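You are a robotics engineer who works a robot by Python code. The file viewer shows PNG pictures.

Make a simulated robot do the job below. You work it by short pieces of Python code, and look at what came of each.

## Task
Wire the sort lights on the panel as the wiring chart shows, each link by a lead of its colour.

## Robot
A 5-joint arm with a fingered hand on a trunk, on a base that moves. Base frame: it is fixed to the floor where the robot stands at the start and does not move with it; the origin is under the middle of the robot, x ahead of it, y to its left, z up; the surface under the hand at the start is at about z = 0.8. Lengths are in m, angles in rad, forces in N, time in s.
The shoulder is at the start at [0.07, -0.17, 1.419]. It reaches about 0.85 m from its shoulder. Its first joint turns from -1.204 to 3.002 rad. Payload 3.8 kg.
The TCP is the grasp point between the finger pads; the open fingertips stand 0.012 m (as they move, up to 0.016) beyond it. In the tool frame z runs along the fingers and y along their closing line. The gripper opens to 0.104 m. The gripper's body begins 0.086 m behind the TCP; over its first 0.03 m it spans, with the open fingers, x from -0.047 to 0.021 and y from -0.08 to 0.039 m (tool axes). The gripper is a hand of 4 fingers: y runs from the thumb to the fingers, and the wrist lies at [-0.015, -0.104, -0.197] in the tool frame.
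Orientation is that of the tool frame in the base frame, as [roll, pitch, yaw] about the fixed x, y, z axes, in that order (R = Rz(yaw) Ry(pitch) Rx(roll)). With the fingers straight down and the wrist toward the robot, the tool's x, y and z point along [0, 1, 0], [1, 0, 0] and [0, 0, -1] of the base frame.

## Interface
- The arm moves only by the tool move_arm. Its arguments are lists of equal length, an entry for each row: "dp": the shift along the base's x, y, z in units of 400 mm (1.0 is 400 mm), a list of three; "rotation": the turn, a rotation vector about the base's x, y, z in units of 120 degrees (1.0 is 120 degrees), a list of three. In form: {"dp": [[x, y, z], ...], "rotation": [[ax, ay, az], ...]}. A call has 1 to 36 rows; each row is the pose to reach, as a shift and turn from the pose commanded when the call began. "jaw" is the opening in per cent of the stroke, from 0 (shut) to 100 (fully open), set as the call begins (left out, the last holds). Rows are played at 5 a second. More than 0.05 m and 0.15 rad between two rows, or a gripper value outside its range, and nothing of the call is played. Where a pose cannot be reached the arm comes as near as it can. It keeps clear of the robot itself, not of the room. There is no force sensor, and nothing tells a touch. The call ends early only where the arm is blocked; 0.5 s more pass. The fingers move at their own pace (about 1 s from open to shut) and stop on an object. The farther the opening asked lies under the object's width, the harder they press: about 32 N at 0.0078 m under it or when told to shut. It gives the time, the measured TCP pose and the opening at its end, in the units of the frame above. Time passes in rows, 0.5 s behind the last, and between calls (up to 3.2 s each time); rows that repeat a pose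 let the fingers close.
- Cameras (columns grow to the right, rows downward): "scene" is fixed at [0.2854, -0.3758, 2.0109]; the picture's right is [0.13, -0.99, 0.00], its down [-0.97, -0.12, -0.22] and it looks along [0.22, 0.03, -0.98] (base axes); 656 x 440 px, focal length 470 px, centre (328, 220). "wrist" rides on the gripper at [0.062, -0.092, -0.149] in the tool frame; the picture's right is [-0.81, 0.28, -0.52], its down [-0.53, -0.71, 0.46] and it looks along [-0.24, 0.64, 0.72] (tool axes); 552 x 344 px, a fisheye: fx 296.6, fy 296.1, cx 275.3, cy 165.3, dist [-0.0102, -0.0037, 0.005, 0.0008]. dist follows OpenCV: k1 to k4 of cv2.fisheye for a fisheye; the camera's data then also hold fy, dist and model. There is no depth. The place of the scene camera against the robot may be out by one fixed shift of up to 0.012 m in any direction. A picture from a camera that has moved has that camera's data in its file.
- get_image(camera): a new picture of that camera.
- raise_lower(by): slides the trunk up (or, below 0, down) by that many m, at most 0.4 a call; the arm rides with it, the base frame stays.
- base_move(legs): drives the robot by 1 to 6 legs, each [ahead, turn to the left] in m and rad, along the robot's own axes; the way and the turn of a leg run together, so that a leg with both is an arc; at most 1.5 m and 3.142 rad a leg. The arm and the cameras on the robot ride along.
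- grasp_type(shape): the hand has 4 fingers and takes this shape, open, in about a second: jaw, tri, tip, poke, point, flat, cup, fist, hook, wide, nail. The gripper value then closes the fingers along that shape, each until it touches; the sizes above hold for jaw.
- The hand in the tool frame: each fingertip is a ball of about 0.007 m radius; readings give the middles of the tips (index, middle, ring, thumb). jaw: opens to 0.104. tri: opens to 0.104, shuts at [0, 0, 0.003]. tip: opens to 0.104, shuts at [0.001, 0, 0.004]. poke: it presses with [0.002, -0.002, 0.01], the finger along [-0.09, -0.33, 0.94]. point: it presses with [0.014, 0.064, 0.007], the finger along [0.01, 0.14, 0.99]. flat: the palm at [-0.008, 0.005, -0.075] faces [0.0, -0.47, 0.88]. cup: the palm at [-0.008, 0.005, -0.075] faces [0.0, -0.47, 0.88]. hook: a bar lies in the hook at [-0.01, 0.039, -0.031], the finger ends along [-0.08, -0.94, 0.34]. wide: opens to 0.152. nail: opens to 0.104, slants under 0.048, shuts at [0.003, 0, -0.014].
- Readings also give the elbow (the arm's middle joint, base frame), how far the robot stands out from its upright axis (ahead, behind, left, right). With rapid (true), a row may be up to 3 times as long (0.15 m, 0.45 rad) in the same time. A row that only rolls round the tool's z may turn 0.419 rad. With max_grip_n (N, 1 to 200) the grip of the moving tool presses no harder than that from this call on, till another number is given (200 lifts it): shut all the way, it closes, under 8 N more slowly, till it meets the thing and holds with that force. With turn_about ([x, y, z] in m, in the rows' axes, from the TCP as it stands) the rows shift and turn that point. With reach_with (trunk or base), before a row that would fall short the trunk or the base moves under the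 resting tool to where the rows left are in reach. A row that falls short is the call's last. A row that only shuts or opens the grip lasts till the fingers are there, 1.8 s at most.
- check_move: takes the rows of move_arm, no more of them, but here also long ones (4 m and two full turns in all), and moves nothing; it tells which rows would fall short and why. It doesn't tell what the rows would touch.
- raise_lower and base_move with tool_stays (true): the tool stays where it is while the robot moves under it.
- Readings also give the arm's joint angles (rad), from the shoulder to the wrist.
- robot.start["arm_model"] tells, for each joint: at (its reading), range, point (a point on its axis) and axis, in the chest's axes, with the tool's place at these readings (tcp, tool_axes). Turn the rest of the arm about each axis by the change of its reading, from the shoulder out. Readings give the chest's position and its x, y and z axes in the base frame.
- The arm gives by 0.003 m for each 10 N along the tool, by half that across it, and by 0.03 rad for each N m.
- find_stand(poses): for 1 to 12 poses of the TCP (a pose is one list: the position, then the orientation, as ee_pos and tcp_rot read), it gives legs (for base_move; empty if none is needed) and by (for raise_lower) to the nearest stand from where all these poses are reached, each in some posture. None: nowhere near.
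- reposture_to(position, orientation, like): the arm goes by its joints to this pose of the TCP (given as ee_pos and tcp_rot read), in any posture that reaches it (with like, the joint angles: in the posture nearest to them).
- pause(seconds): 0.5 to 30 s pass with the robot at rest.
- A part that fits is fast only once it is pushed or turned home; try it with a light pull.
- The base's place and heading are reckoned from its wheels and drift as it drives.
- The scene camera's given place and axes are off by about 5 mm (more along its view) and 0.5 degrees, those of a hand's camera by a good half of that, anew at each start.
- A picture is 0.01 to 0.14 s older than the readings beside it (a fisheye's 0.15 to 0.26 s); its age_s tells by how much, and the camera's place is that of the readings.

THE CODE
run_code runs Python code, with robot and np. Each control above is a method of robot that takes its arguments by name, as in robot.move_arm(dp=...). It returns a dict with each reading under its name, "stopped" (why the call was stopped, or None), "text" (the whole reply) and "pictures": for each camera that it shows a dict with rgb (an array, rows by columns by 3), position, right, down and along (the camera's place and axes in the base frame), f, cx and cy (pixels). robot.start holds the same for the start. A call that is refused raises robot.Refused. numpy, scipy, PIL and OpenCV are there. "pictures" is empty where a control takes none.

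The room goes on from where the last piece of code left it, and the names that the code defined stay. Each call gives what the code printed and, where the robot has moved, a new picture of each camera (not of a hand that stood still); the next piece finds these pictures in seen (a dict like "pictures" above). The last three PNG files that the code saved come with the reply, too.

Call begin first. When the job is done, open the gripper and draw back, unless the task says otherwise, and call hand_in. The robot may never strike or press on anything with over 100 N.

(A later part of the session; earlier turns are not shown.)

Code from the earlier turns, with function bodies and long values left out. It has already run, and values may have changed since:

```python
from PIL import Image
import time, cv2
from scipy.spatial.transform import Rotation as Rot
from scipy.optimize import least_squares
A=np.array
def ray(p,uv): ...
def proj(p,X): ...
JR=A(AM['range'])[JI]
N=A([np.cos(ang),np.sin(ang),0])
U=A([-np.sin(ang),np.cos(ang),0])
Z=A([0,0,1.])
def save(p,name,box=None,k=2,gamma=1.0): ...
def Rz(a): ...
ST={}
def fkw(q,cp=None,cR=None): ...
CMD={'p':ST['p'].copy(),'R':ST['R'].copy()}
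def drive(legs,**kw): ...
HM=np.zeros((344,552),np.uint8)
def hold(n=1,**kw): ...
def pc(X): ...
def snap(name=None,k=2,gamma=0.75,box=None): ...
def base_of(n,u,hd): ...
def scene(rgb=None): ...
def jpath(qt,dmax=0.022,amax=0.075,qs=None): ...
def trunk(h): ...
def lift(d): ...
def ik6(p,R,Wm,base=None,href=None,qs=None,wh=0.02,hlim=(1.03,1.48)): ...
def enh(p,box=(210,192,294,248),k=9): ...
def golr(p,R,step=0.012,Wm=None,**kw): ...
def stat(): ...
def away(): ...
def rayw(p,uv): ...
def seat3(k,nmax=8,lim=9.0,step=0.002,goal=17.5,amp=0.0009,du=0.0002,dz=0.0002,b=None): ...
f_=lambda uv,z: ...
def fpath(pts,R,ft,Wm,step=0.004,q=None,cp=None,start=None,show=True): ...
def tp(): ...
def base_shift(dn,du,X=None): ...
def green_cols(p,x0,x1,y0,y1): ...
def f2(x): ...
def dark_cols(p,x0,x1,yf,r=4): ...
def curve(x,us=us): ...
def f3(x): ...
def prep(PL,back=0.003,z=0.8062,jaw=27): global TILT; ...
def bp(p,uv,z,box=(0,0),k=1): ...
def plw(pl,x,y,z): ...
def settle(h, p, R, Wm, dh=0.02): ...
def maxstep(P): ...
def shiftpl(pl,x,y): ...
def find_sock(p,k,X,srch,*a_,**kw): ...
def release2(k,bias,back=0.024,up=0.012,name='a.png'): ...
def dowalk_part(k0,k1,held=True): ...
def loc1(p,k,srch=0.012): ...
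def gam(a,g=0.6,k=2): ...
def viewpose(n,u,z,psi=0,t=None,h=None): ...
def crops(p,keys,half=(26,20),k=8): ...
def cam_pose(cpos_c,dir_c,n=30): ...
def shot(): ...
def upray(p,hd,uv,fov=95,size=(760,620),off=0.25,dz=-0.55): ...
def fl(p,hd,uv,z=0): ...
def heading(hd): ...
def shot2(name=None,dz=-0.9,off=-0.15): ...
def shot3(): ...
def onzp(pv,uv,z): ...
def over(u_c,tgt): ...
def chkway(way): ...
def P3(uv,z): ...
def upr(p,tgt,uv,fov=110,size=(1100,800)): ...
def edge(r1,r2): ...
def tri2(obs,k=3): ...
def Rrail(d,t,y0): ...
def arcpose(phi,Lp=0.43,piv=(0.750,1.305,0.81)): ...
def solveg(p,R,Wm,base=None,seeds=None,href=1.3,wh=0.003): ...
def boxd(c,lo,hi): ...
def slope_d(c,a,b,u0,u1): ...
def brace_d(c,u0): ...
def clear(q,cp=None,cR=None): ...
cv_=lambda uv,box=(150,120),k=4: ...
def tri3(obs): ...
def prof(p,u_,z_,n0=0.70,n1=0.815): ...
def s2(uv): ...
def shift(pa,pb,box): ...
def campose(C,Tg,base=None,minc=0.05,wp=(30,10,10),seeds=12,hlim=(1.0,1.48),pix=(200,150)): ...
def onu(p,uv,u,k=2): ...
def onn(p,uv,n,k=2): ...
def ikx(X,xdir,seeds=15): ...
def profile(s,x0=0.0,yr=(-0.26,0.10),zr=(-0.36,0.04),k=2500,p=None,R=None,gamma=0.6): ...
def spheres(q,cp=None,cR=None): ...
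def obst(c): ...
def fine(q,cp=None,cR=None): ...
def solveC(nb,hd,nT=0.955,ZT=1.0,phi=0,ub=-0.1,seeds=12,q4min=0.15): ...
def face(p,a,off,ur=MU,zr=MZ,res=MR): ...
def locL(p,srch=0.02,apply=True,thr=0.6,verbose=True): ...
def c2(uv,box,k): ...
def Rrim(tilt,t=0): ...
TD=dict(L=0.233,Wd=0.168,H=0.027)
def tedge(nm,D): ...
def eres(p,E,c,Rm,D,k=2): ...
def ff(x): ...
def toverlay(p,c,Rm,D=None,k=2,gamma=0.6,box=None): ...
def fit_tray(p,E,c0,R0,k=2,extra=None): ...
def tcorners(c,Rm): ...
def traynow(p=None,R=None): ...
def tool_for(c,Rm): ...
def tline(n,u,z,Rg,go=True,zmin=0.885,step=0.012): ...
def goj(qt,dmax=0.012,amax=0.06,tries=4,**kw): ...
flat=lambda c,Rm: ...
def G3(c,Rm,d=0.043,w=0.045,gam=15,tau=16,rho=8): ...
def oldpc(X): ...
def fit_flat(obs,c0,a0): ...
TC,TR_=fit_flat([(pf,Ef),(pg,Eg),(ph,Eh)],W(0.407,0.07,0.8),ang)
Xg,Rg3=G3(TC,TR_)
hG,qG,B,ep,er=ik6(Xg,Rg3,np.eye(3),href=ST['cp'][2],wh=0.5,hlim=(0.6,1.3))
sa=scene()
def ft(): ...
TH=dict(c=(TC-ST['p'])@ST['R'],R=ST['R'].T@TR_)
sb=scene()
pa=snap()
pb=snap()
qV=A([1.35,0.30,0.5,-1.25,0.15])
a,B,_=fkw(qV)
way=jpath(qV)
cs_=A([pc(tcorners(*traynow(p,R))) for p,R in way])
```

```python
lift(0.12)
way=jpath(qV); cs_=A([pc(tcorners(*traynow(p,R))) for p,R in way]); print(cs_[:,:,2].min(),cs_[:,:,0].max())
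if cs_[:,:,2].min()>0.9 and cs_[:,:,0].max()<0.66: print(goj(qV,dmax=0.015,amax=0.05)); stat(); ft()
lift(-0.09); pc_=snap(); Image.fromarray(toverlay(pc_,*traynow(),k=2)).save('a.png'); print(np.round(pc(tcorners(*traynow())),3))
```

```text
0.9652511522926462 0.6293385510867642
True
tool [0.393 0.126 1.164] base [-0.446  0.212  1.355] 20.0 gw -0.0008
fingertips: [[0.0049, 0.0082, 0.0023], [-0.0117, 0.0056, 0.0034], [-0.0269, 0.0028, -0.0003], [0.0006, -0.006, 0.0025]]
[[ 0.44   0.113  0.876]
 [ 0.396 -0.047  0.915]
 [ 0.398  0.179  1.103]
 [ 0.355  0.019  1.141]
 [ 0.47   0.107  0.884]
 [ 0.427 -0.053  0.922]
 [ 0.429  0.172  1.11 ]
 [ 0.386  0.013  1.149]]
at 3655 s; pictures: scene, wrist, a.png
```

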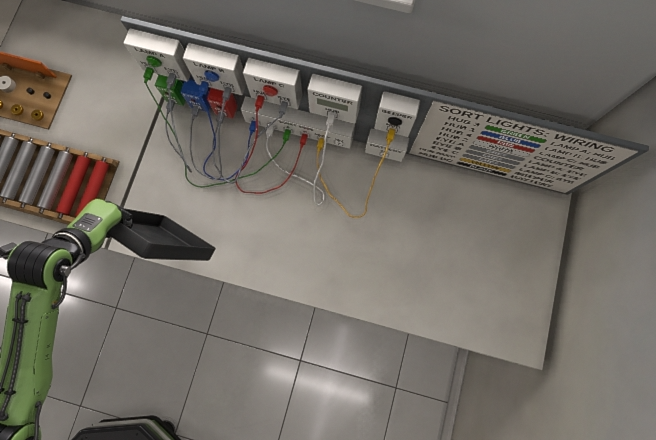

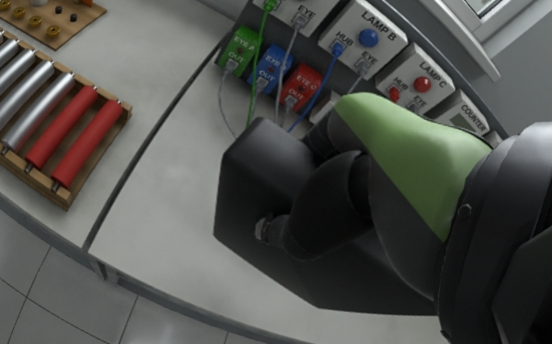

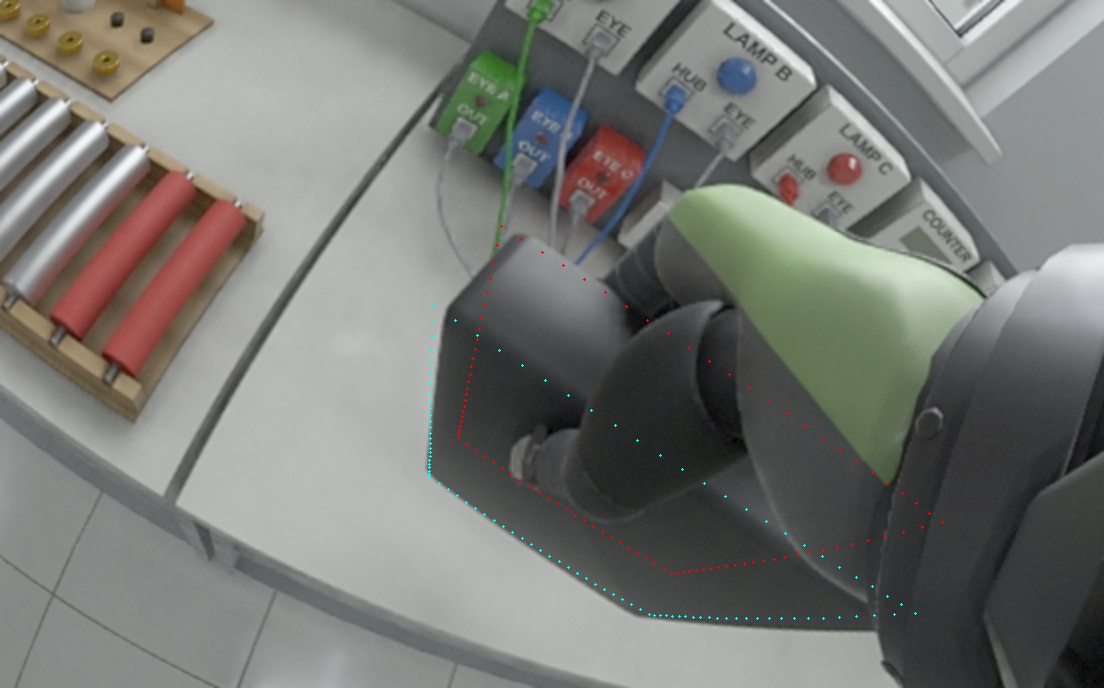

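```python
from scipy.ndimage import map_coordinates
SEG=dict(Lb=(-0.40,0.42),Bb=(-0.42,0.42),Rb=(0.0,0.45))
def autoE(p,c,Rm,srch=6,minc=12,n=14):
    g=cv2.GaussianBlur(p['rgb'].astype(np.float32).mean(2),(0,0),0.6); D=(TD['L'],TD['Wd'],TD['H']); E={}; ctr=proj(p,c+Rm@A([0.03,0,0]))[0]
    for nm,(s0,s1) in SEG.items():
        a,d=tedge(nm,D); ln=TD['L'] if nm[0] in 'LR' else TD['Wd']; pts=[]
        for s in np.linspace(s0,s1,n):
            X=c+Rm@(a+d*s*ln); uv,uv2=proj(p,A([X,X+Rm@d*0.002])); t=(uv2-uv)/np.linalg.norm(uv2-uv); nn=A([-t[1],t[0]]); nn*=np.sign(nn@(uv-ctr))
            if not(8<uv[0]<428 and 8<uv[1]<336): continue
            ss=np.arange(-srch-2,srch+2.01,0.25); pr=np.mean([map_coordinates(g,[uv[1]+ss*nn[1]+k*t[1],uv[0]+ss*nn[0]+k*t[0]],order=1,mode='nearest') for k in (-1,0,1)],axis=0)
            gr=pr[8:]-pr[:-8]; j=int(np.argmax(gr))
            if gr[j]<minc or j<2 or j>len(gr)-3: continue
            w=np.clip(gr-0.5*gr[j],0,None)*(np.abs(np.arange(len(gr))-j)<=6); sj=(w@ss[4:-4])/w.sum(); pts.append(uv+sj*nn)
        if pts: E[nm]=pts
    return E
PIN=A([-0.077,0.040,0.001])
def track(p=None,apply=True,verbose=True,sp=0.0015,srch=6):
    p=snap() if p is None else p; c0,R0=traynow(p['tp'],p['tR']); pin=TH.get('pin',(p['tp']-c0)@R0); c,Rm=c0,R0; D=(TD['L'],TD['Wd'],TD['H'])
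    for sr in (srch,3):
        E=autoE(p,c,Rm,sr)
        def ff(x):
            Rm=Rot.from_rotvec(x[3:]).as_matrix()@R0; c=p['tp']+x[:3]-Rm@pin
            return np.r_[eres(p,E,c,Rm,D,k=1)/0.4,(x[:3]@R0)/A([sp,sp,0.0007]),x[3:]/0.1]
        o=least_squares(ff,np.zeros(6),loss='soft_l1',x_scale=0.001); x=o.x; Rm=Rot.from_rotvec(x[3:]).as_matrix()@R0; c=p['tp']+x[:3]-Rm@pin
    k0=(tcorners(c0,R0)[0]-p['tp'])@p['tR']; k1=(tcorners(c,Rm)[0]-p['tp'])@p['tR']
    if verbose: print('track',{k:len(v) for k,v in E.items()},'rms',round(float(np.sqrt(np.mean(o.fun[:-6]**2))*0.4),2),'turn deg',np.round(np.degrees(x[3:]@p['tR']),1),'corner(tool)',np.round(k1*1e3,1),'moved',np.round((k1-k0)*1e3,1),'pin',np.round((p['tp']-c)@Rm*1e3,1))
    if apply: TH.update(c=(c-p['tp'])@p['tR'],R=p['tR'].T@Rm,pin=pin)
    return p
track(pc_); track(pc_); print(np.round(pc(tcorners(*traynow())),3)); print(np.round(TH['R'],3))
Image.fromarray(toverlay(pc_,*traynow(),k=3,box=(180,100,460,340))).save('a.png')
Image.fromarray(enh(pc_,(195,215,245,265),k=14)).save('b.png')
```

```text
track {'Lb': 14, 'Bb': 14, 'Rb': 14} rms 0.11 turn deg [-0.7  2.   1.4] corner(tool) [-11.1  57.7 201.2] moved [2.7 3.  4.5] pin [-85.3  42.1  -1. ]
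track {'Lb': 14, 'Bb': 14, 'Rb': 14} rms 0.11 turn deg [-0. -0. -0.] corner(tool) [-11.1  57.7 201.2] moved [-0.  0.  0.] pin [-85.4  42.1  -1. ]
[[ 0.443  0.116  0.872]
 [ 0.395 -0.044  0.904]
 [ 0.399  0.175  1.1  ]
 [ 0.352  0.015  1.132]
 [ 0.473  0.108  0.879]
 [ 0.425 -0.052  0.912]
 [ 0.43   0.167  1.108]
 [ 0.382  0.008  1.14 ]]
[[-0.252  0.953 -0.169]
 [ 0.229  0.228  0.946]
 [ 0.94   0.2   -0.276]]
at 3655 s; pictures: a.png, b.png
```

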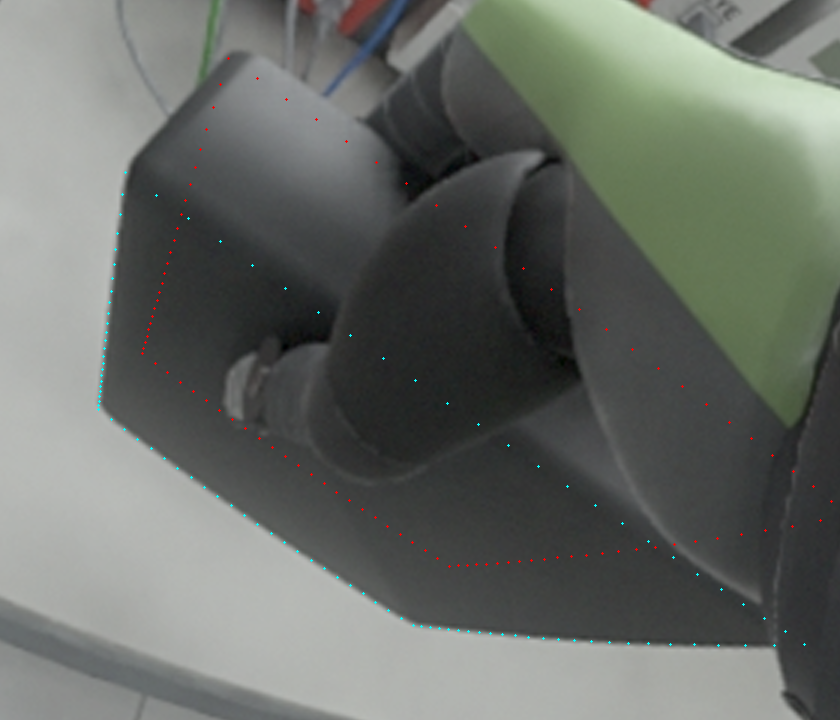

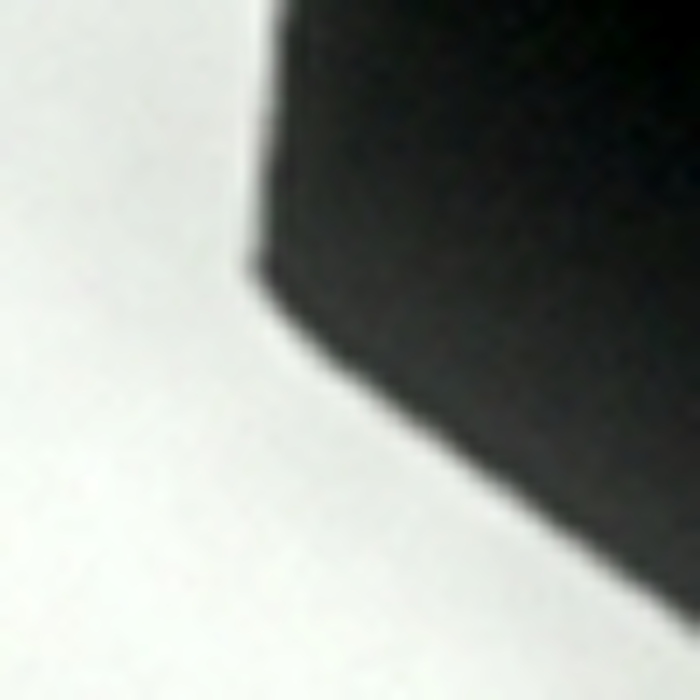

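```python
sV=scene(); Image.fromarray(toverlay(sV,*traynow(),box=(90,190,230,280),k=8)).save('a.png')
c0,R0=traynow(pc_['tp'],pc_['tR']); E=autoE(pc_,c0,R0,3); D=(TD['L'],TD['Wd'],TD['H']); EF={'Ft':[(A(u_,float)+0.5)/2-0.5 for u_ in [(540,241),(570,259),(605,282)]]}
def inset(p,E,c,Rm,rr):
    out=[]
    for nm,pts in E.items():
        a,d=tedge(nm,D); ins=A([0,-np.sign(a[1]),1.]) if nm[0] in 'LR' else A([-np.sign(a[0]),0,1.]); a=c+Rm@(a+ins*rr); d=Rm@d
        r_=np.atleast_2d(ray(p,A(pts,float))); r_=r_/np.linalg.norm(r_,axis=1)[:,None]; nn=np.cross(r_,d); nn/=np.linalg.norm(nn,axis=1)[:,None]
        sg=np.sign(nn@(c+Rm@A([0.03,0,0])-p['position'])); dist=sg*(nn@(a-p['position']))-rr
        rng_=np.abs(np.cross(a-p['position'],d)@nn.T)/np.linalg.norm(np.cross(r_,d),axis=1); out+=list(297*dist/rng_)
    return A(out)
for rr in (0,0.002,0.004):
    def ff(x):
        Rm=Rot.from_rotvec(x[3:]).as_matrix()@R0; c=c0+x[:3]; pin=(pc_['tp']-c)@Rm
        return np.r_[inset(pc_,E,c,Rm,rr)/0.4,eres(pc_,EF,c,Rm,D,k=1)/0.7,(pin-A([-0.078,0.040,0.0]))/A([0.004,0.002,0.001])]
    o=least_squares(ff,np.zeros(6),x_scale=0.001); x=o.x; Rm=Rot.from_rotvec(x[3:]).as_matrix()@R0; c=c0+x[:3]
    print(rr,round(o.cost,1),np.round((pc_['tp']-c)@Rm*1e3,1),np.round((tcorners(c,Rm)[0]-pc_['tp'])@pc_['tR']*1e3,1),np.round(o.fun[-6:],1))
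```

```text
0 16.5 [-78.4  41.9  -1.7] [ -9.5  55.  195.1] [-0.8  0.8  1.6 -0.1  0.9 -1.7]
0.002 10.7 [-77.   41.5  -0.7] [ -8.7  54.3 194. ] [-0.9  0.7  1.5  0.2  0.7 -0.7]
0.004 7.0 [-75.6  41.1   0.2] [ -7.7  53.7 192.8] [-1.1  0.6  1.5  0.6  0.5  0.2]
at 3655 s; pictures: a.png
```

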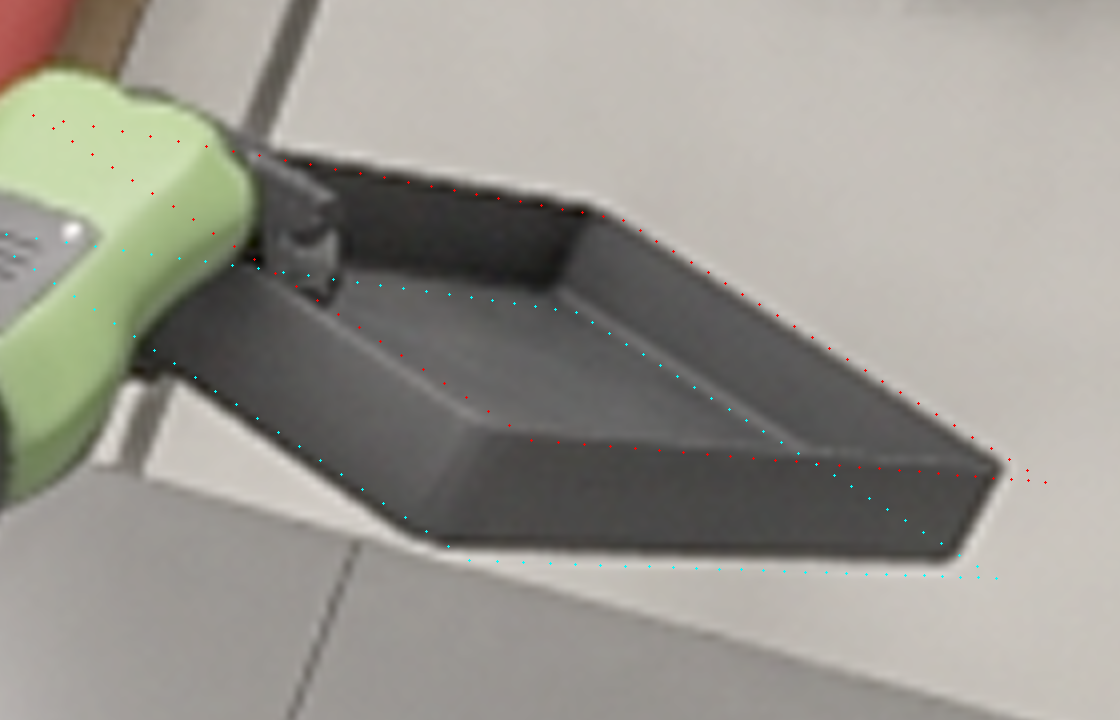

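```python
PIN=A([-0.0765,0.041,0.0]); RR=0.003
def track(p=None,apply=True,verbose=True,sp=0.0007,srch=6,sr_=0.1):
    p=snap() if p is None else p; c0,R0=traynow(p['tp'],p['tR']); c,Rm=c0,R0
    for sr in (srch,3):
        E=autoE(p,c,Rm,sr)
        def ff(x):
            Rm=Rot.from_rotvec(x[3:]).as_matrix()@R0; c=p['tp']+x[:3]-Rm@PIN
            return np.r_[inset(p,E,c,Rm,RR)/0.4,x[:3]/sp,x[3:]/sr_]
        o=least_squares(ff,np.zeros(6),loss='soft_l1',x_scale=0.001); x=o.x; Rm=Rot.from_rotvec(x[3:]).as_matrix()@R0; c=p['tp']+x[:3]-Rm@PIN
    k0=(tcorners(c0,R0)[0]-p['tp'])@p['tR']; k1=(tcorners(c,Rm)[0]-p['tp'])@p['tR']
    if verbose: print('track',[len(v) for v in E.values()],'rms',round(float(np.sqrt(np.mean(o.fun[:-6]**2))*0.4),2),'turn',np.round(np.degrees(x[3:]@p['tR']),1),'K(tool)',np.round(k1*1e3,1),'moved',np.round((k1-k0)*1e3,1),'pin',np.round((p['tp']-c)@Rm*1e3,1),'K',np.round(pc(tcorners(c,Rm)[0])[0],4))
    if apply: TH.update(c=(c-p['tp'])@p['tR'],R=p['tR'].T@Rm)
    return p
track(pc_); track(pc_)
def tpts(c,Rm):
    L,Wd,H=TD['L'],TD['Wd'],TD['H']; s=np.linspace(-0.5,0.5,13); P=[]
    for z in (0,H):
        P+=[[a*L,b*Wd/2,z] for a in s for b in (1,-1)]+[[b*L/2,a*Wd,z] for a in s for b in (1,-1)]
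    return pc(c+A(P)@Rm.T)
def tang(Rm):
    M=np.stack([N,U,Z])@Rm   # columns: length(down), width(lead), depth
    return np.degrees([np.arctan2(M[0,2]*0-M[1,2],M[0,2]),np.arcsin(-M[2,1]),np.arcsin(M[2,2])])  # yaw, roll (lead side low), lean
def state(x,b):
    cp=A([b[0],b[1],x[5]]); cR=Rz(b[2]); a,B,pts=fkw(x[:5],cp,cR); c,Rm=traynow(a,B); return cp,cR,a,B,pts,c,Rm
def slope_gap(P):  # distance of points from the braces' sloped edge, whatever u
    return (P[:,0]-0.981)*0.857+(P[:,2]-0.8)*0.515
def solveK(b,nK,uK=None,zK=0.8,yaw=2,roll=13,x0=None,q4min=0.2,wy=0.02,verbose=True,usesill=True):
    lo,hi=np.r_[JR[:,0]+.06,0.9],np.r_[JR[:,1]-.06,1.48]; lo[2]=q4min; x0=A([1.44,1.4,0.3,-1.2,0.2,1.14]) if x0 is None else x0
    def ff(x):
        cp,cR,a,B,pts,c,Rm=state(x,b); K=pc(tcorners(c,Rm)[0])[0]; an=tang(Rm); cc,r=spheres(x[:5],cp,cR); ob=obst(cc)
        cl=np.r_[ob['panel']-r,ob['mods']-r,(ob['sill']-r) if usesill else []]
        return np.r_[300*(K[0]-nK),300*(K[2]-zK),0 if uK is None else 300*(K[1]-uK),wy*(an[0]-yaw),wy*(an[1]-roll),20*np.maximum(0.035-cl,0),0.05*(x[2]-0.45)]
    x=least_squares(ff,np.clip(x0,lo+1e-3,hi-1e-3),bounds=(lo,hi)).x
    if verbose: show(x,b)
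    return x
def show(x,b):
    cp,cR,a,B,pts,c,Rm=state(x,b); P=tpts(c,Rm); f_=fine(x[:5],cp,cR)
    print(np.round(x,2),'K',np.round(pc(tcorners(c,Rm)[0])[0],3),'ypr',np.round(tang(Rm)),'tcp',np.round(pc(a)[0],3),'wrist',np.round(pc(pts[3])[0],3),'| pan',f_['panel'],'mod',f_['mods'],'sill',f_['sill'],'wall',f_['wall'],'| tray maxn',P[:,0].max().round(3),'slope',slope_gap(P).min().round(3))
print(tang(traynow()[1]))
for nb,hd in [(0.06,90),(0.068,90),(0.085,45),(0.085,35)]:
    for nK in (0.988,0.95,0.89):
        print(nb,hd,end=' '); solveK(base_of(nb,-0.1,np.radians(hd)),nK,x0=None if hd==90 else A([1.4,0.7,0.4,-1.2,0.2,1.2]))
```

```text
track [14, 14, 14] rms 0.18 turn [ 0.2 -0.1  0. ] K(tool) [ -8.4  54.3 194.1] moved [ 2.7 -3.4 -7.1] pin [-77.2  41.5   0.1] K [0.4396 0.1184 0.8788]
track [14, 14, 14] rms 0.18 turn [ 0. -0.  0.] K(tool) [ -8.4  54.3 194.1] moved [-0. -0. -0.] pin [-77.2  41.5   0.1] K [0.4396 0.1184 0.8788]
[13.8773 11.0964 13.6415]
0.06 90 [ 1.57  1.57  0.2  -1.18  0.05  1.14] K [ 0.988 -0.016  0.8  ] ypr [13. 11. 12.] tcp [ 0.946 -0.013  0.997] wrist [ 0.852 -0.03   1.2  ] | pan 0.023 mod 0.035 sill 0.035 wall 0.03 | tray maxn 1.019 slope -0.015
0.06 90 [ 1.63  1.57  0.2  -1.28 -0.06  1.15] K [ 0.95  -0.008  0.8  ] ypr [ 7. 12.  7.] tcp [ 0.925 -0.008  1.   ] wrist [ 0.852 -0.034  1.21 ] | pan 0.022 mod 0.039 sill 0.039 wall 0.047 | tray maxn 0.982 slope -0.03
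0.06 90 [ 1.17  1.    0.45 -1.25  0.56  1.21] K [0.89  0.341 0.8  ] ypr [ 2. 13. 15.] tcp [0.838 0.347 0.995] wrist [0.74  0.322 1.194] | pan 0.041 mod 0.05 sill 0.11 wall 0.137 | tray maxn 0.921 slope -0.078
0.068 90 [ 1.62  1.57  0.2  -1.2  -0.02  1.15] K [ 0.988 -0.011  0.8  ] ypr [10. 11. 11.] tcp [ 0.949 -0.01   0.998] wrist [ 0.86  -0.034  1.202] | pan 0.028 mod 0.037 sill 0.032 wall 0.025 | tray maxn 1.019 slope -0.007
0.068 90 [ 1.65  1.57  0.2  -1.3  -0.1   1.15] K [ 0.95  -0.006  0.8  ] ypr [ 5. 12.  6.] tcp [ 0.928 -0.006  1.001] wrist [ 0.86  -0.035  1.212] | pan 0.028 mod 0.046 sill 0.035 wall 0.043 | tray maxn 0.982 slope -0.027
0.068 90 [ 1.18  0.99  0.45 -1.27  0.56  1.21] K [0.89  0.345 0.8  ] ypr [ 2. 13. 14.] tcp [0.841 0.35  0.996] wrist [0.746 0.326 1.197] | pan 0.044 mod 0.054 sill 0.107 wall 0.133 | tray maxn 0.921 slope -0.078
0.085 45 [ 1.49  0.56  0.2  -1.14  0.2   1.19] K [0.988 0.009 0.8  ] ypr [ 7.  9. 11.] tcp [0.95  0.003 0.998] wrist [ 0.864 -0.03   1.202] | pan 0.03 mod 0.045 sill 0.03 wall 0.024 | tray maxn 1.019 slope -0.003
0.085 45 [ 1.62  0.63  0.24 -1.38  0.04  1.12] K [ 0.95  -0.043  0.8  ] ypr [ 3. 11.  5.] tcp [ 0.931 -0.046  1.001] wrist [ 0.866 -0.078  1.213] | pan 0.033 mod 0.035 sill 0.033 wall 0.039 | tray maxn 0.982 slope -0.027
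0.085 45 [ 1.63  0.75  0.2  -1.52 -0.09  1.14] K [ 0.89  -0.136  0.8  ] ypr [ 2. 15. -4.] tcp [ 0.903 -0.129  1.001] wrist [ 0.874 -0.151  1.222] | pan 0.034 mod 0.048 sill 0.039 wall 0.055 | tray maxn 0.939 slope -0.078
0.085 35 [ 1.53  0.53  0.2  -1.17  0.08  1.17] K [ 0.988 -0.132  0.8  ] ypr [10. 12. 11.] tcp [ 0.95  -0.129  0.998] wrist [ 0.862 -0.149  1.203] | pan 0.029 mod 0.042 sill 0.031 wall 0.024 | tray maxn 1.019 slope -0.006
0.085 35 [ 1.54  0.56  0.2  -1.27  0.01  1.17] K [ 0.95  -0.161  0.8  ] ypr [ 7. 15.  6.] tcp [ 0.93  -0.15   1.001] wrist [ 0.863 -0.165  1.213] | pan 0.031 mod 0.048 sill 0.034 wall 0.041 | tray maxn 0.982 slope -0.027
0.085 35 [ 1.54  0.58  0.2  -1.42 -0.06  1.18] K [ 0.89  -0.183  0.8  ] ypr [ 5. 17. -2.] tcp [ 0.899 -0.166  1.001] wrist [ 0.864 -0.176  1.222] | pan 0.026 mod 0.044 sill 0.045 wall 0.061 | tray maxn 0.936 slope -0.078
at 3655 s; pictures: none, as the robot has not moved
```

```python
def tclear(P,brace=True):
    ob=obst(P); return dict(panel=ob['panel'].min(),brace=ob['brace'].min(),sill=ob['sill'].min(),wall=ob['wall'].min())
def solveT(b,nK=None,uK=None,zK=0.8,yaw=None,roll=None,lean=None,x0=None,q4min=0.2,w=(0.02,0.05,0.1),verbose=True,corner=0,slope=None,hfix=None,cl0=0.03,wreg=0.0,nmax=0.0):
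    lo,hi=np.r_[JR[:,0]+.06,0.9],np.r_[JR[:,1]-.06,1.485]; lo[2]=q4min; x0=A([1.6,1.57,0.25,-1.25,0.0,1.15]) if x0 is None else x0
    def ff(x):
        cp,cR,a,B,pts,c,Rm=state(x,b); C=pc(tcorners(c,Rm)); K=C[corner]; an=tang(Rm); cc,r=spheres(x[:5],cp,cR); ob=obst(cc); P=tpts(c,Rm)
        cl=np.r_[ob['panel']-r,ob['mods']-r,ob['sill']-r]
        o=[0 if nK is None else 300*(K[0]-nK),300*(C[:,2].min()-zK),0 if uK is None else 300*(K[1]-uK),0 if hfix is None else 300*(x[5]-hfix),nmax*(1.1-K[0])]
        o+=[0 if t is None else wi*(ai-t) for t,wi,ai in zip((yaw,roll,lean),w,an)]
        o+=[100*max(0,0.843-P[P[:,2]<1.14,0].min()) if (P[:,2]<1.14).any() else 0,0 if slope is None else 200*max(0,slope-slope_gap(P).min())]
        return np.r_[o,20*np.maximum(cl0-cl,0),wreg*(x-x0)]
    x=least_squares(ff,np.clip(x0,lo+1e-3,hi-1e-3),bounds=(lo,hi)).x
    if verbose: show(x,b)
    return x
def show(x,b):
    cp,cR,a,B,pts,c,Rm=state(x,b); P=tpts(c,Rm); f_=fine(x[:5],cp,cR); C=pc(tcorners(c,Rm)); t_=tclear(P)
    print(np.round(x,2),'K',np.round(C[0],3),"K'",np.round(C[4],3),'yrl',np.round(tang(Rm)),'wr',np.round(pc(pts[3])[0],3),'| pan',f_['panel'],'mod',f_['mods'],'sill',f_['sill'],'wall',f_['wall'],'br',f_['brace'],'| T pan %.3f br %.3f wall %.3f slope %.3f'%(t_['panel'],t_['brace'],t_['wall'],slope_gap(P).min()))
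b=base_of(0.064,-0.45,np.radians(90))
print('max reach of rim corner at lean 2')
for yaw in (10,20,30,40): solveT(b,yaw=yaw,roll=4,lean=2,corner=4,nmax=3,w=(0.1,0.3,0.5))
print('long drag')
for nK,roll in ((0.988,12),(0.992,12),(0.992,18)): solveT(b,nK=nK,yaw=5,roll=roll,slope=0.004)
print('diagonal')
for yaw in (25,35,45): solveT(b,nK=0.995,yaw=yaw,roll=8,lean=5,w=(0.1,0.2,0.02))
b=base_of(0.088,-0.3,np.radians(42)); x0=A([1.5,0.6,0.25,-1.25,0.1,1.17])
for yaw in (10,20,30,40): solveT(b,yaw=yaw,roll=4,lean=2,corner=4,nmax=3,w=(0.1,0.3,0.5),x0=x0)
```

```text
max reach of rim corner at lean 2
[ 1.75  1.57  0.2  -1.34 -0.    1.15] K [ 0.929 -0.309  0.8  ] K' [ 0.961 -0.315  0.801] yrl [10.  4.  2.] wr [ 0.856 -0.39   1.208] | pan 0.021 mod 0.038 sill 0.044 wall 0.053 br 0.024 | T pan 0.061 br 0.000 wall 0.068 slope -0.065
[ 1.67  1.57  0.2  -1.31  0.19  1.15] K [ 0.942 -0.318  0.8  ] K' [ 0.972 -0.329  0.801] yrl [20.  4.  2.] wr [ 0.856 -0.386  1.208] | pan 0.022 mod 0.039 sill 0.044 wall 0.046 br 0.033 | T pan 0.049 br 0.001 wall 0.057 slope -0.078
[ 1.58  1.57  0.2  -1.3   0.38  1.15] K [ 0.952 -0.329  0.8  ] K' [ 0.98  -0.345  0.801] yrl [30.  4.  2.] wr [ 0.856 -0.381  1.208] | pan 0.022 mod 0.04 sill 0.045 wall 0.043 br 0.041 | T pan 0.035 br 0.012 wall 0.048 slope -0.092
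[ 1.5   1.57  0.2  -1.31  0.58  1.15] K [ 0.96  -0.341  0.8  ] K' [ 0.984 -0.362  0.801] yrl [40.  4.  2.] wr [ 0.856 -0.376  1.208] | pan 0.022 mod 0.04 sill 0.047 wall 0.043 br 0.049 | T pan 0.019 br 0.026 wall 0.040 slope -0.106
long drag
[ 1.64  1.57  0.2  -1.19 -0.1   1.14] K [ 0.988 -0.361  0.8  ] K' [ 1.019 -0.364  0.807] yrl [ 5. 12. 12.] wr [ 0.856 -0.384  1.201] | pan 0.02 mod 0.036 sill 0.037 wall 0.028 br 0.043 | T pan 0.089 br 0.038 wall 0.010 slope 0.004
[ 1.62  1.57  0.2  -1.18 -0.07  1.14] K [ 0.992 -0.363  0.8  ] K' [ 1.023 -0.367  0.807] yrl [ 7. 12. 13.] wr [ 0.856 -0.383  1.2  ] | pan 0.02 mod 0.035 sill 0.037 wall 0.026 br 0.042 | T pan 0.088 br 0.041 wall 0.006 slope 0.004
[ 1.51  1.57  0.2  -1.18 -0.01  1.14] K [ 0.992 -0.396  0.8  ] K' [ 1.023 -0.4    0.807] yrl [ 8. 16. 13.] wr [ 0.856 -0.377  1.2  ] | pan 0.018 mod 0.035 sill 0.041 wall 0.026 br 0.038 | T pan 0.083 br 0.058 wall 0.006 slope 0.004
diagonal
[ 1.49  1.57  0.2  -1.19  0.29  1.14] K [ 0.995 -0.37   0.8  ] K' [ 1.024 -0.384  0.806] yrl [25.  8. 11.] wr [ 0.856 -0.375  1.199] | pan 0.025 mod 0.034 sill 0.04 wall 0.027 br 0.06 | T pan 0.060 br 0.053 wall 0.005 slope -0.040
[ 1.38  1.57  0.2  -1.21  0.5   1.14] K [ 0.995 -0.388  0.8  ] K' [ 1.021 -0.406  0.806] yrl [35.  8. 12.] wr [ 0.856 -0.369  1.199] | pan 0.024 mod 0.034 sill 0.042 wall 0.03 br 0.064 | T pan 0.043 br 0.068 wall 0.008 slope -0.062
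[ 1.26  1.56  0.2  -1.24  0.7   1.14] K [ 0.995 -0.406  0.8  ] K' [ 1.017 -0.428  0.807] yrl [45.  8. 13.] wr [ 0.856 -0.359  1.196] | pan 0.022 mod 0.032 sill 0.045 wall 0.034 br 0.061 | T pan 0.028 br 0.083 wall 0.012 slope -0.081
[ 1.74  0.59  0.2  -1.46  0.19  1.06] K [ 0.931 -0.221  0.8  ] K' [ 0.962 -0.227  0.801] yrl [11.  4.  2.] wr [ 0.857 -0.299  1.209] | pan 0.021 mod 0.025 sill 0.042 wall 0.052 br 0.037 | T pan 0.060 br 0.000 wall 0.067 slope -0.065
[ 1.67  0.65  0.2  -1.38  0.28  1.1 ] K [ 0.954 -0.266  0.8  ] K' [ 0.984 -0.277  0.801] yrl [20.  4.  2.] wr [ 0.869 -0.333  1.208] | pan 0.032 mod 0.031 sill 0.03 wall 0.034 br 0.03 | T pan 0.061 br 0.000 wall 0.045 slope -0.067
[ 1.45  0.58  0.32 -1.33  0.56  1.18] K [ 0.965 -0.227  0.8  ] K' [ 0.993 -0.243  0.801] yrl [30.  4.  2.] wr [ 0.869 -0.28   1.208] | pan 0.034 mod 0.038 sill 0.027 wall 0.03 br 0.049 | T pan 0.048 br 0.000 wall 0.035 slope -0.081
[ 1.46  0.73  0.2  -1.22  0.58  1.2 ] K [ 0.982 -0.341  0.8  ] K' [ 1.007 -0.362  0.801] yrl [40.  4.  2.] wr [ 0.879 -0.376  1.208] | pan 0.041 mod 0.052 sill 0.03 wall 0.02 br 0.064 | T pan 0.041 br 0.029 wall 0.018 slope -0.086
at 3655 s; pictures: none, as the robot has not moved
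```

```python
def Kw(): return pc(tcorners(*traynow())[0])[0]
lift(0.812-Kw()[2]); pr=track(); ref=pr; ims=[enh(pr,(185,205,265,285),k=4)]
for i in range(8):
    lift(-0.002); p=track(apply=False); ims.append(enh(p,(185,205,265,285),k=4)); print('   model z',Kw()[2].round(4),'tcp z',ST['p'][2].round(4))
Image.fromarray(np.vstack([np.hstack(ims[1:5]),np.hstack(ims[5:9])])).save('a.png')
```

```text
track [14, 14, 14] rms 0.17 turn [ 0.   0.1 -0.2] K(tool) [ -8.   54.1 194.1] moved [ 0.4 -0.1 -0. ] pin [-77.1  41.6   0.2] K [0.4397 0.1209 0.8134]
track [14, 14, 14] rms 0.19 turn [-0.   0.   0.2] K(tool) [ -8.1  54.2 194.2] moved [-0.1  0.1  0.1] pin [-77.2  41.5   0.2] K [0.4391 0.1195 0.808 ]
   model z 0.8081 tcp z 1.0042
track [14, 14, 14] rms 0.18 turn [-0.  -0.   0.2] K(tool) [ -8.2  54.2 194.2] moved [-0.2  0.1  0. ] pin [-77.2  41.5   0.2] K [0.4398 0.1186 0.8063]
   model z 0.8064 tcp z 1.0025
track [14, 14, 14] rms 0.18 turn [ 0.1  0.1 -0.2] K(tool) [ -7.7  54.  194.2] moved [ 0.3 -0.1  0.1] pin [-77.2  41.6   0.2] K [0.4403 0.119  0.8046]
   model z 0.8047 tcp z 1.0008
track [14, 14, 14] rms 0.18 turn [ 0.1  0.1 -0.5] K(tool) [ -7.1  54.  194.2] moved [ 0.9 -0.2  0.1] pin [-77.1  41.7   0.2] K [0.4399 0.1197 0.8025]
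   model z 0.8026 tcp z 0.9987
track [14, 14, 14] rms 0.18 turn [ 0.1  0.1 -0.5] K(tool) [ -7.1  54.  194.2] moved [ 0.9 -0.2  0.1] pin [-77.1  41.7   0.2] K [0.4398 0.119  0.8018]
   model z 0.8019 tcp z 0.998
track [14, 14, 14] rms 0.19 turn [ 0.   0.2 -0.5] K(tool) [ -7.1  54.1 194.2] moved [ 0.9 -0.1  0.1] pin [-77.2  41.7   0.2] K [0.4398 0.12   0.8002]
   model z 0.8003 tcp z 0.9964
track [14, 14, 14] rms 0.18 turn [-0.   0.5 -0.3] K(tool) [ -5.7  54.2 194.4] moved [2.3 0.  0.3] pin [-77.2  41.2   0.4] K [0.4398 0.1199 0.7984]
   model z 0.7986 tcp z 0.9946
track [14, 14, 14] rms 0.19 turn [ 0.   0.5 -0.2] K(tool) [ -5.7  54.1 194.4] moved [2.3 0.  0.3] pin [-77.3  41.1   0.3] K [0.4404 0.1204 0.7983]
   model z 0.7986 tcp z 0.9944
at 3662 s; pictures: scene, wrist, a.png
```

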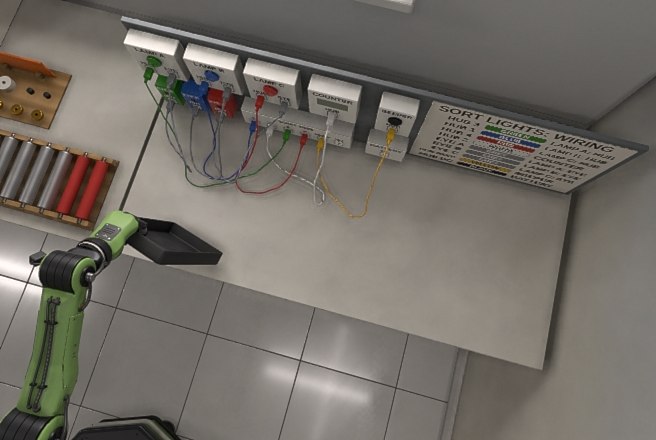

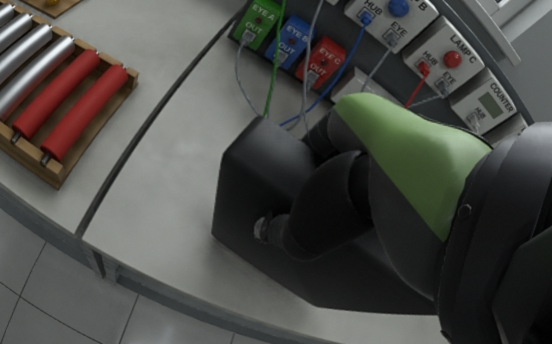

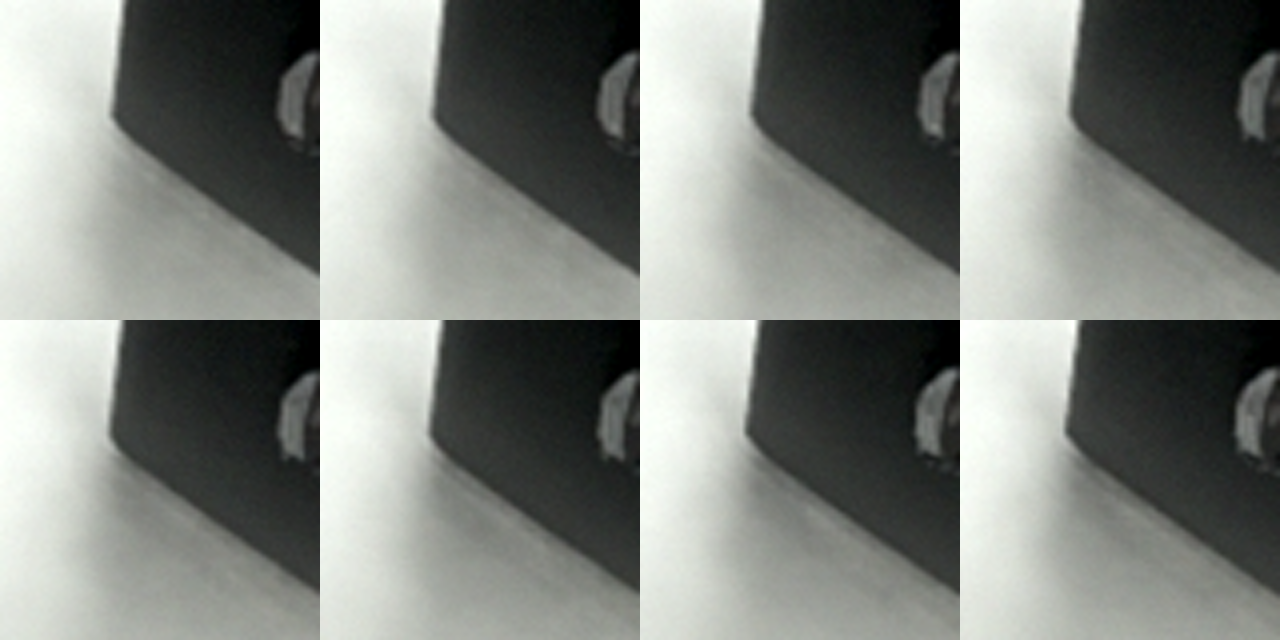

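```python
def jog(dn=0,du=0,dz=0,step=0.004):
    # shift K with arm only, trunk fixed
    return golr(CMD['p']+dn*N+du*U+dz*Z,CMD['R'],step=step)
for i in range(3):
    for sg in (1,-1):
        jog(du=sg*0.008); print(sg,end=' '); track(apply=False)
    lift(0.002)
```

```text
1 track [14, 14, 14] rms 0.19 turn [-0.1 -0.5  0.9] K(tool) [-10.1  54.4 194.4] moved [-2.1  0.2  0.2] pin [-77.4  41.    0.4] K [0.4405 0.123  0.7994]
-1 track [14, 14, 14] rms 0.19 turn [-0.3  0.2  0.7] K(tool) [ -7.5  54.9 194.2] moved [0.5 0.8 0.1] pin [-77.2  41.1   0.4] K [0.4402 0.1191 0.798 ]
1 track [14, 14, 14] rms 0.18 turn [-0.6 -0.2  1.4] K(tool) [ -9.1  56.  194.3] moved [-1.1  1.9  0.2] pin [-77.7  40.6   0.6] K [0.4399 0.1245 0.7979]
-1 track [14, 14, 14] rms 0.19 turn [-0.2  1.2  0. ] K(tool) [ -3.3  55.  194.6] moved [4.7 0.8 0.5] pin [-77.5  40.7   0.5] K [0.4413 0.1239 0.7994]
1 track [14, 14, 14] rms 0.19 turn [-0.2  0.4  0.1] K(tool) [ -6.6  55.  194.1] moved [ 1.4  0.9 -0. ] pin [-77.2  41.3   0.2] K [0.4413 0.1305 0.7992]
-1 track [14, 14, 14] rms 0.19 turn [-0.2  0.6 -0.1] K(tool) [ -5.5  55.  194.2] moved [2.5 0.9 0. ] pin [-77.2  41.3   0.2] K [0.4413 0.1226 0.8003]
at 3670 s; pictures: scene, wrist
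```

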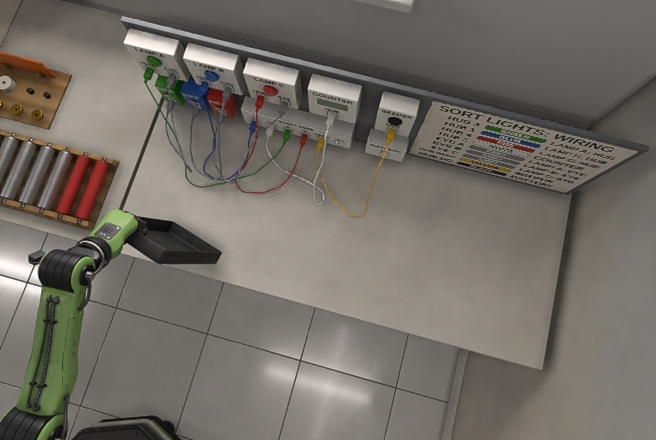

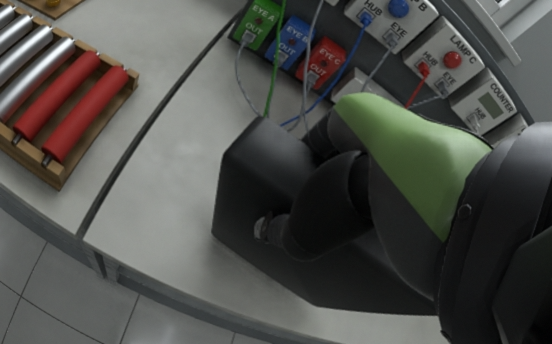

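```python
jog(dz=-0.0012); track(apply=False)
for i in range(5):
    jog(du=0.01); track(apply=True); print('    ',np.round(tang(traynow()[1]),1),np.round(ST['err']*1e3,1))
lift(0.01); track(); print(np.round(tang(traynow()[1]),1)); ft()
```

```text
track [14, 14, 14] rms 0.2 turn [-0.1  1.8 -1.2] K(tool) [ -0.4  54.6 194.4] moved [7.6 0.5 0.3] pin [-77.2  41.    0.3] K [0.4408 0.1267 0.7998]
track [14, 14, 14] rms 0.2 turn [-0.1  1.8 -1.3] K(tool) [ -0.3  54.5 194.4] moved [7.7 0.4 0.3] pin [-77.2  41.    0.3] K [0.4405 0.1383 0.7998]
     [12.9  8.5 13.3] [-1.1  0.7 -0.2]
track [14, 14, 14] rms 0.19 turn [ 0.  0. -0.] K(tool) [ -0.1  54.5 194.4] moved [ 0.1 -0.  -0. ] pin [-77.2  41.1   0.3] K [0.4415 0.1512 0.7991]
     [12.7  8.1 13.4] [-0.5  2.  -1. ]
track [14, 14, 14] rms 0.18 turn [-0.  -0.   0.2] K(tool) [ -0.4  54.6 194.4] moved [-0.2  0.1 -0. ] pin [-77.2  41.    0.3] K [0.4406 0.1639 0.8004]
     [12.4  7.6 13.4] [-1.9  2.7  0.1]
track [14, 14, 14] rms 0.2 turn [0. 0. 0.] K(tool) [ -0.3  54.6 194.4] moved [ 0.1 -0.   0. ] pin [-77.3  41.    0.3] K [0.4428 0.174  0.8016]
     [12.5  7.  13.4] [-0.3  0.8  1.1]
track [14, 14, 14] rms 0.19 turn [-0.  0.  0.] K(tool) [ -0.3  54.6 194.4] moved [-0.   0.1 -0. ] pin [-77.2  41.    0.2] K [0.4426 0.1865 0.8017]
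     [12.2  6.4 13.4] [-0.7  1.   1. ]
track [14, 14, 14] rms 0.17 turn [-0.1  0.1  0. ] K(tool) [ -0.1  54.9 194.2] moved [ 0.2  0.2 -0.2] pin [-77.1  41.    0.3] K [0.4433 0.1867 0.8088]
[12.1  6.5 13.5]
fingertips: [[0.0048, 0.0078, 0.0019], [-0.0106, 0.0056, 0.0038], [-0.027, 0.002, -0.0012], [0.0013, -0.0053, 0.0018]]
at 3677 s; pictures: scene, wrist
```

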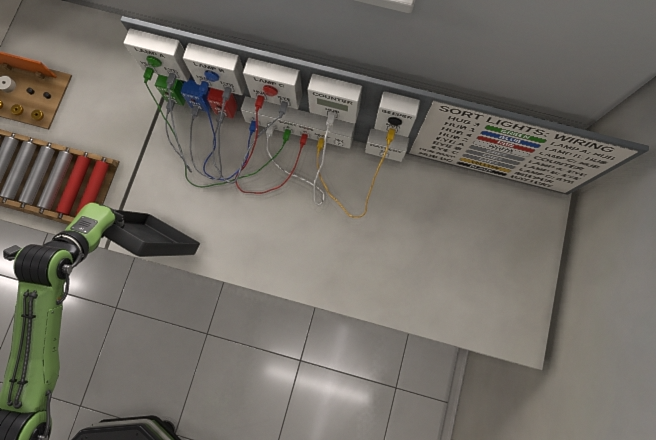

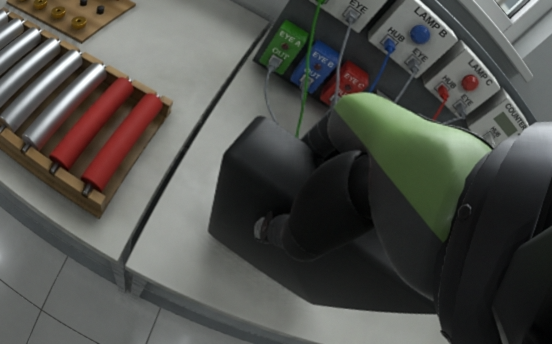

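```python
lift(0.06); p=track(); 
HM0=HM.copy(); cv2.fillPoly(HM,[A([[200,150],[255,108],[340,140],[460,250],[460,325],[315,318],[200,240]])],1)
print(locL(p,0.015))
trunk(1.44)
qH=A([1.5,0.35,0.9,-1.85,0.1]); a,B,_=fkw(qH); print(np.round(pc(tcorners(*traynow(a,B))),2),tang(traynow(a,B)[1]))
print(goj(qH,dmax=0.02)); stat(); print(fine(ST['q'])); p=track()
```

```text
track [14, 14, 14] rms 0.15 turn [-0.1  0.1  0. ] K(tool) [  0.1  55.  194.1] moved [ 0.2  0.2 -0.1] pin [-77.   41.    0.3] K [0.4422 0.1872 0.8702]
locL n 11 shift mm [0.3 0.  0.3] yaw 0.35 rms 0.09 sig [0.8 0.8 0.6 3.3]
[0.0003 0.     0.0003 0.0061]
[[ 0.36  0.1   1.23]
 [ 0.31 -0.06  1.26]
 [ 0.33  0.15  1.46]
 [ 0.28 -0.01  1.49]
 [ 0.39  0.09  1.24]
 [ 0.34 -0.07  1.26]
 [ 0.36  0.14  1.47]
 [ 0.31 -0.02  1.5 ]] [14.7672  9.0863 10.2003]
True
tool [0.318 0.099 1.428] base [-0.444  0.221  1.437] 19.6 gw -0.0019
{'panel': 0.556, 'mods': 0.505, 'sill': 0.66, 'wall': 0.656, 'rwall': 0.879, 'brace': 0.581, 'bench': 0.62}
track [14, 14, 14] rms 0.14 turn [-0.1  0.7 -0.3] K(tool) [  2.8  55.6 193.9] moved [ 2.7  0.5 -0.2] pin [-77.   41.    0.2] K [0.3559 0.1038 1.2302]
at 3684 s; pictures: scene, wrist
```

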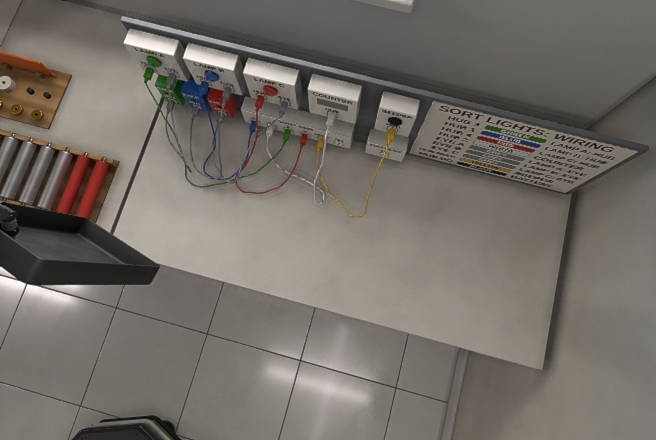

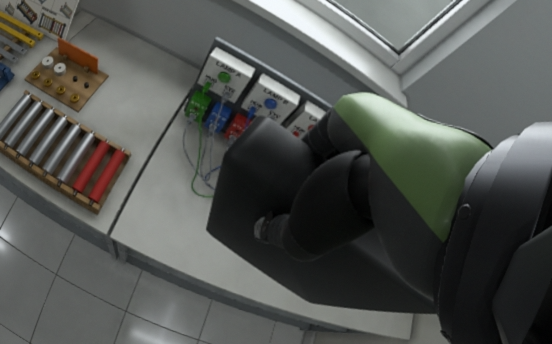

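```python
drive([[0.45,0]]); stat(); heading(94); stat()
print(goj(A([1.57,0.9,0.9,-1.85,0.1]),dmax=0.025)); stat()
drive([[-0.45,0]]); stat(); p=track(); sA=scene(); save(sA,'a.png',box=(120,220,420,440),k=3.5,gamma=0.6)
```

```text
tool [0.742 0.253 1.43 ] base [-0.023  0.371  1.437] 19.9 gw -0.0019
tool [0.305 1.076 1.429] base [-0.02   0.375  1.437] 93.6 gw -0.0019
True
tool [0.61  0.898 1.472] base [-0.02   0.375  1.442] 93.6 gw -0.0019
tool [0.632 0.462 1.471] base [ 0.011 -0.07   1.442] 94.6 gw -0.0019
track [14, 11, 14] rms 0.1 turn [-0.1 -0.4  0.4] K(tool) [  0.9  56.  193.4] moved [-1.9  0.4 -0.4] pin [-76.7  41.4   0.1] K [0.6644 0.5019 1.2762]
at 3697 s; pictures: scene, wrist, a.png
```

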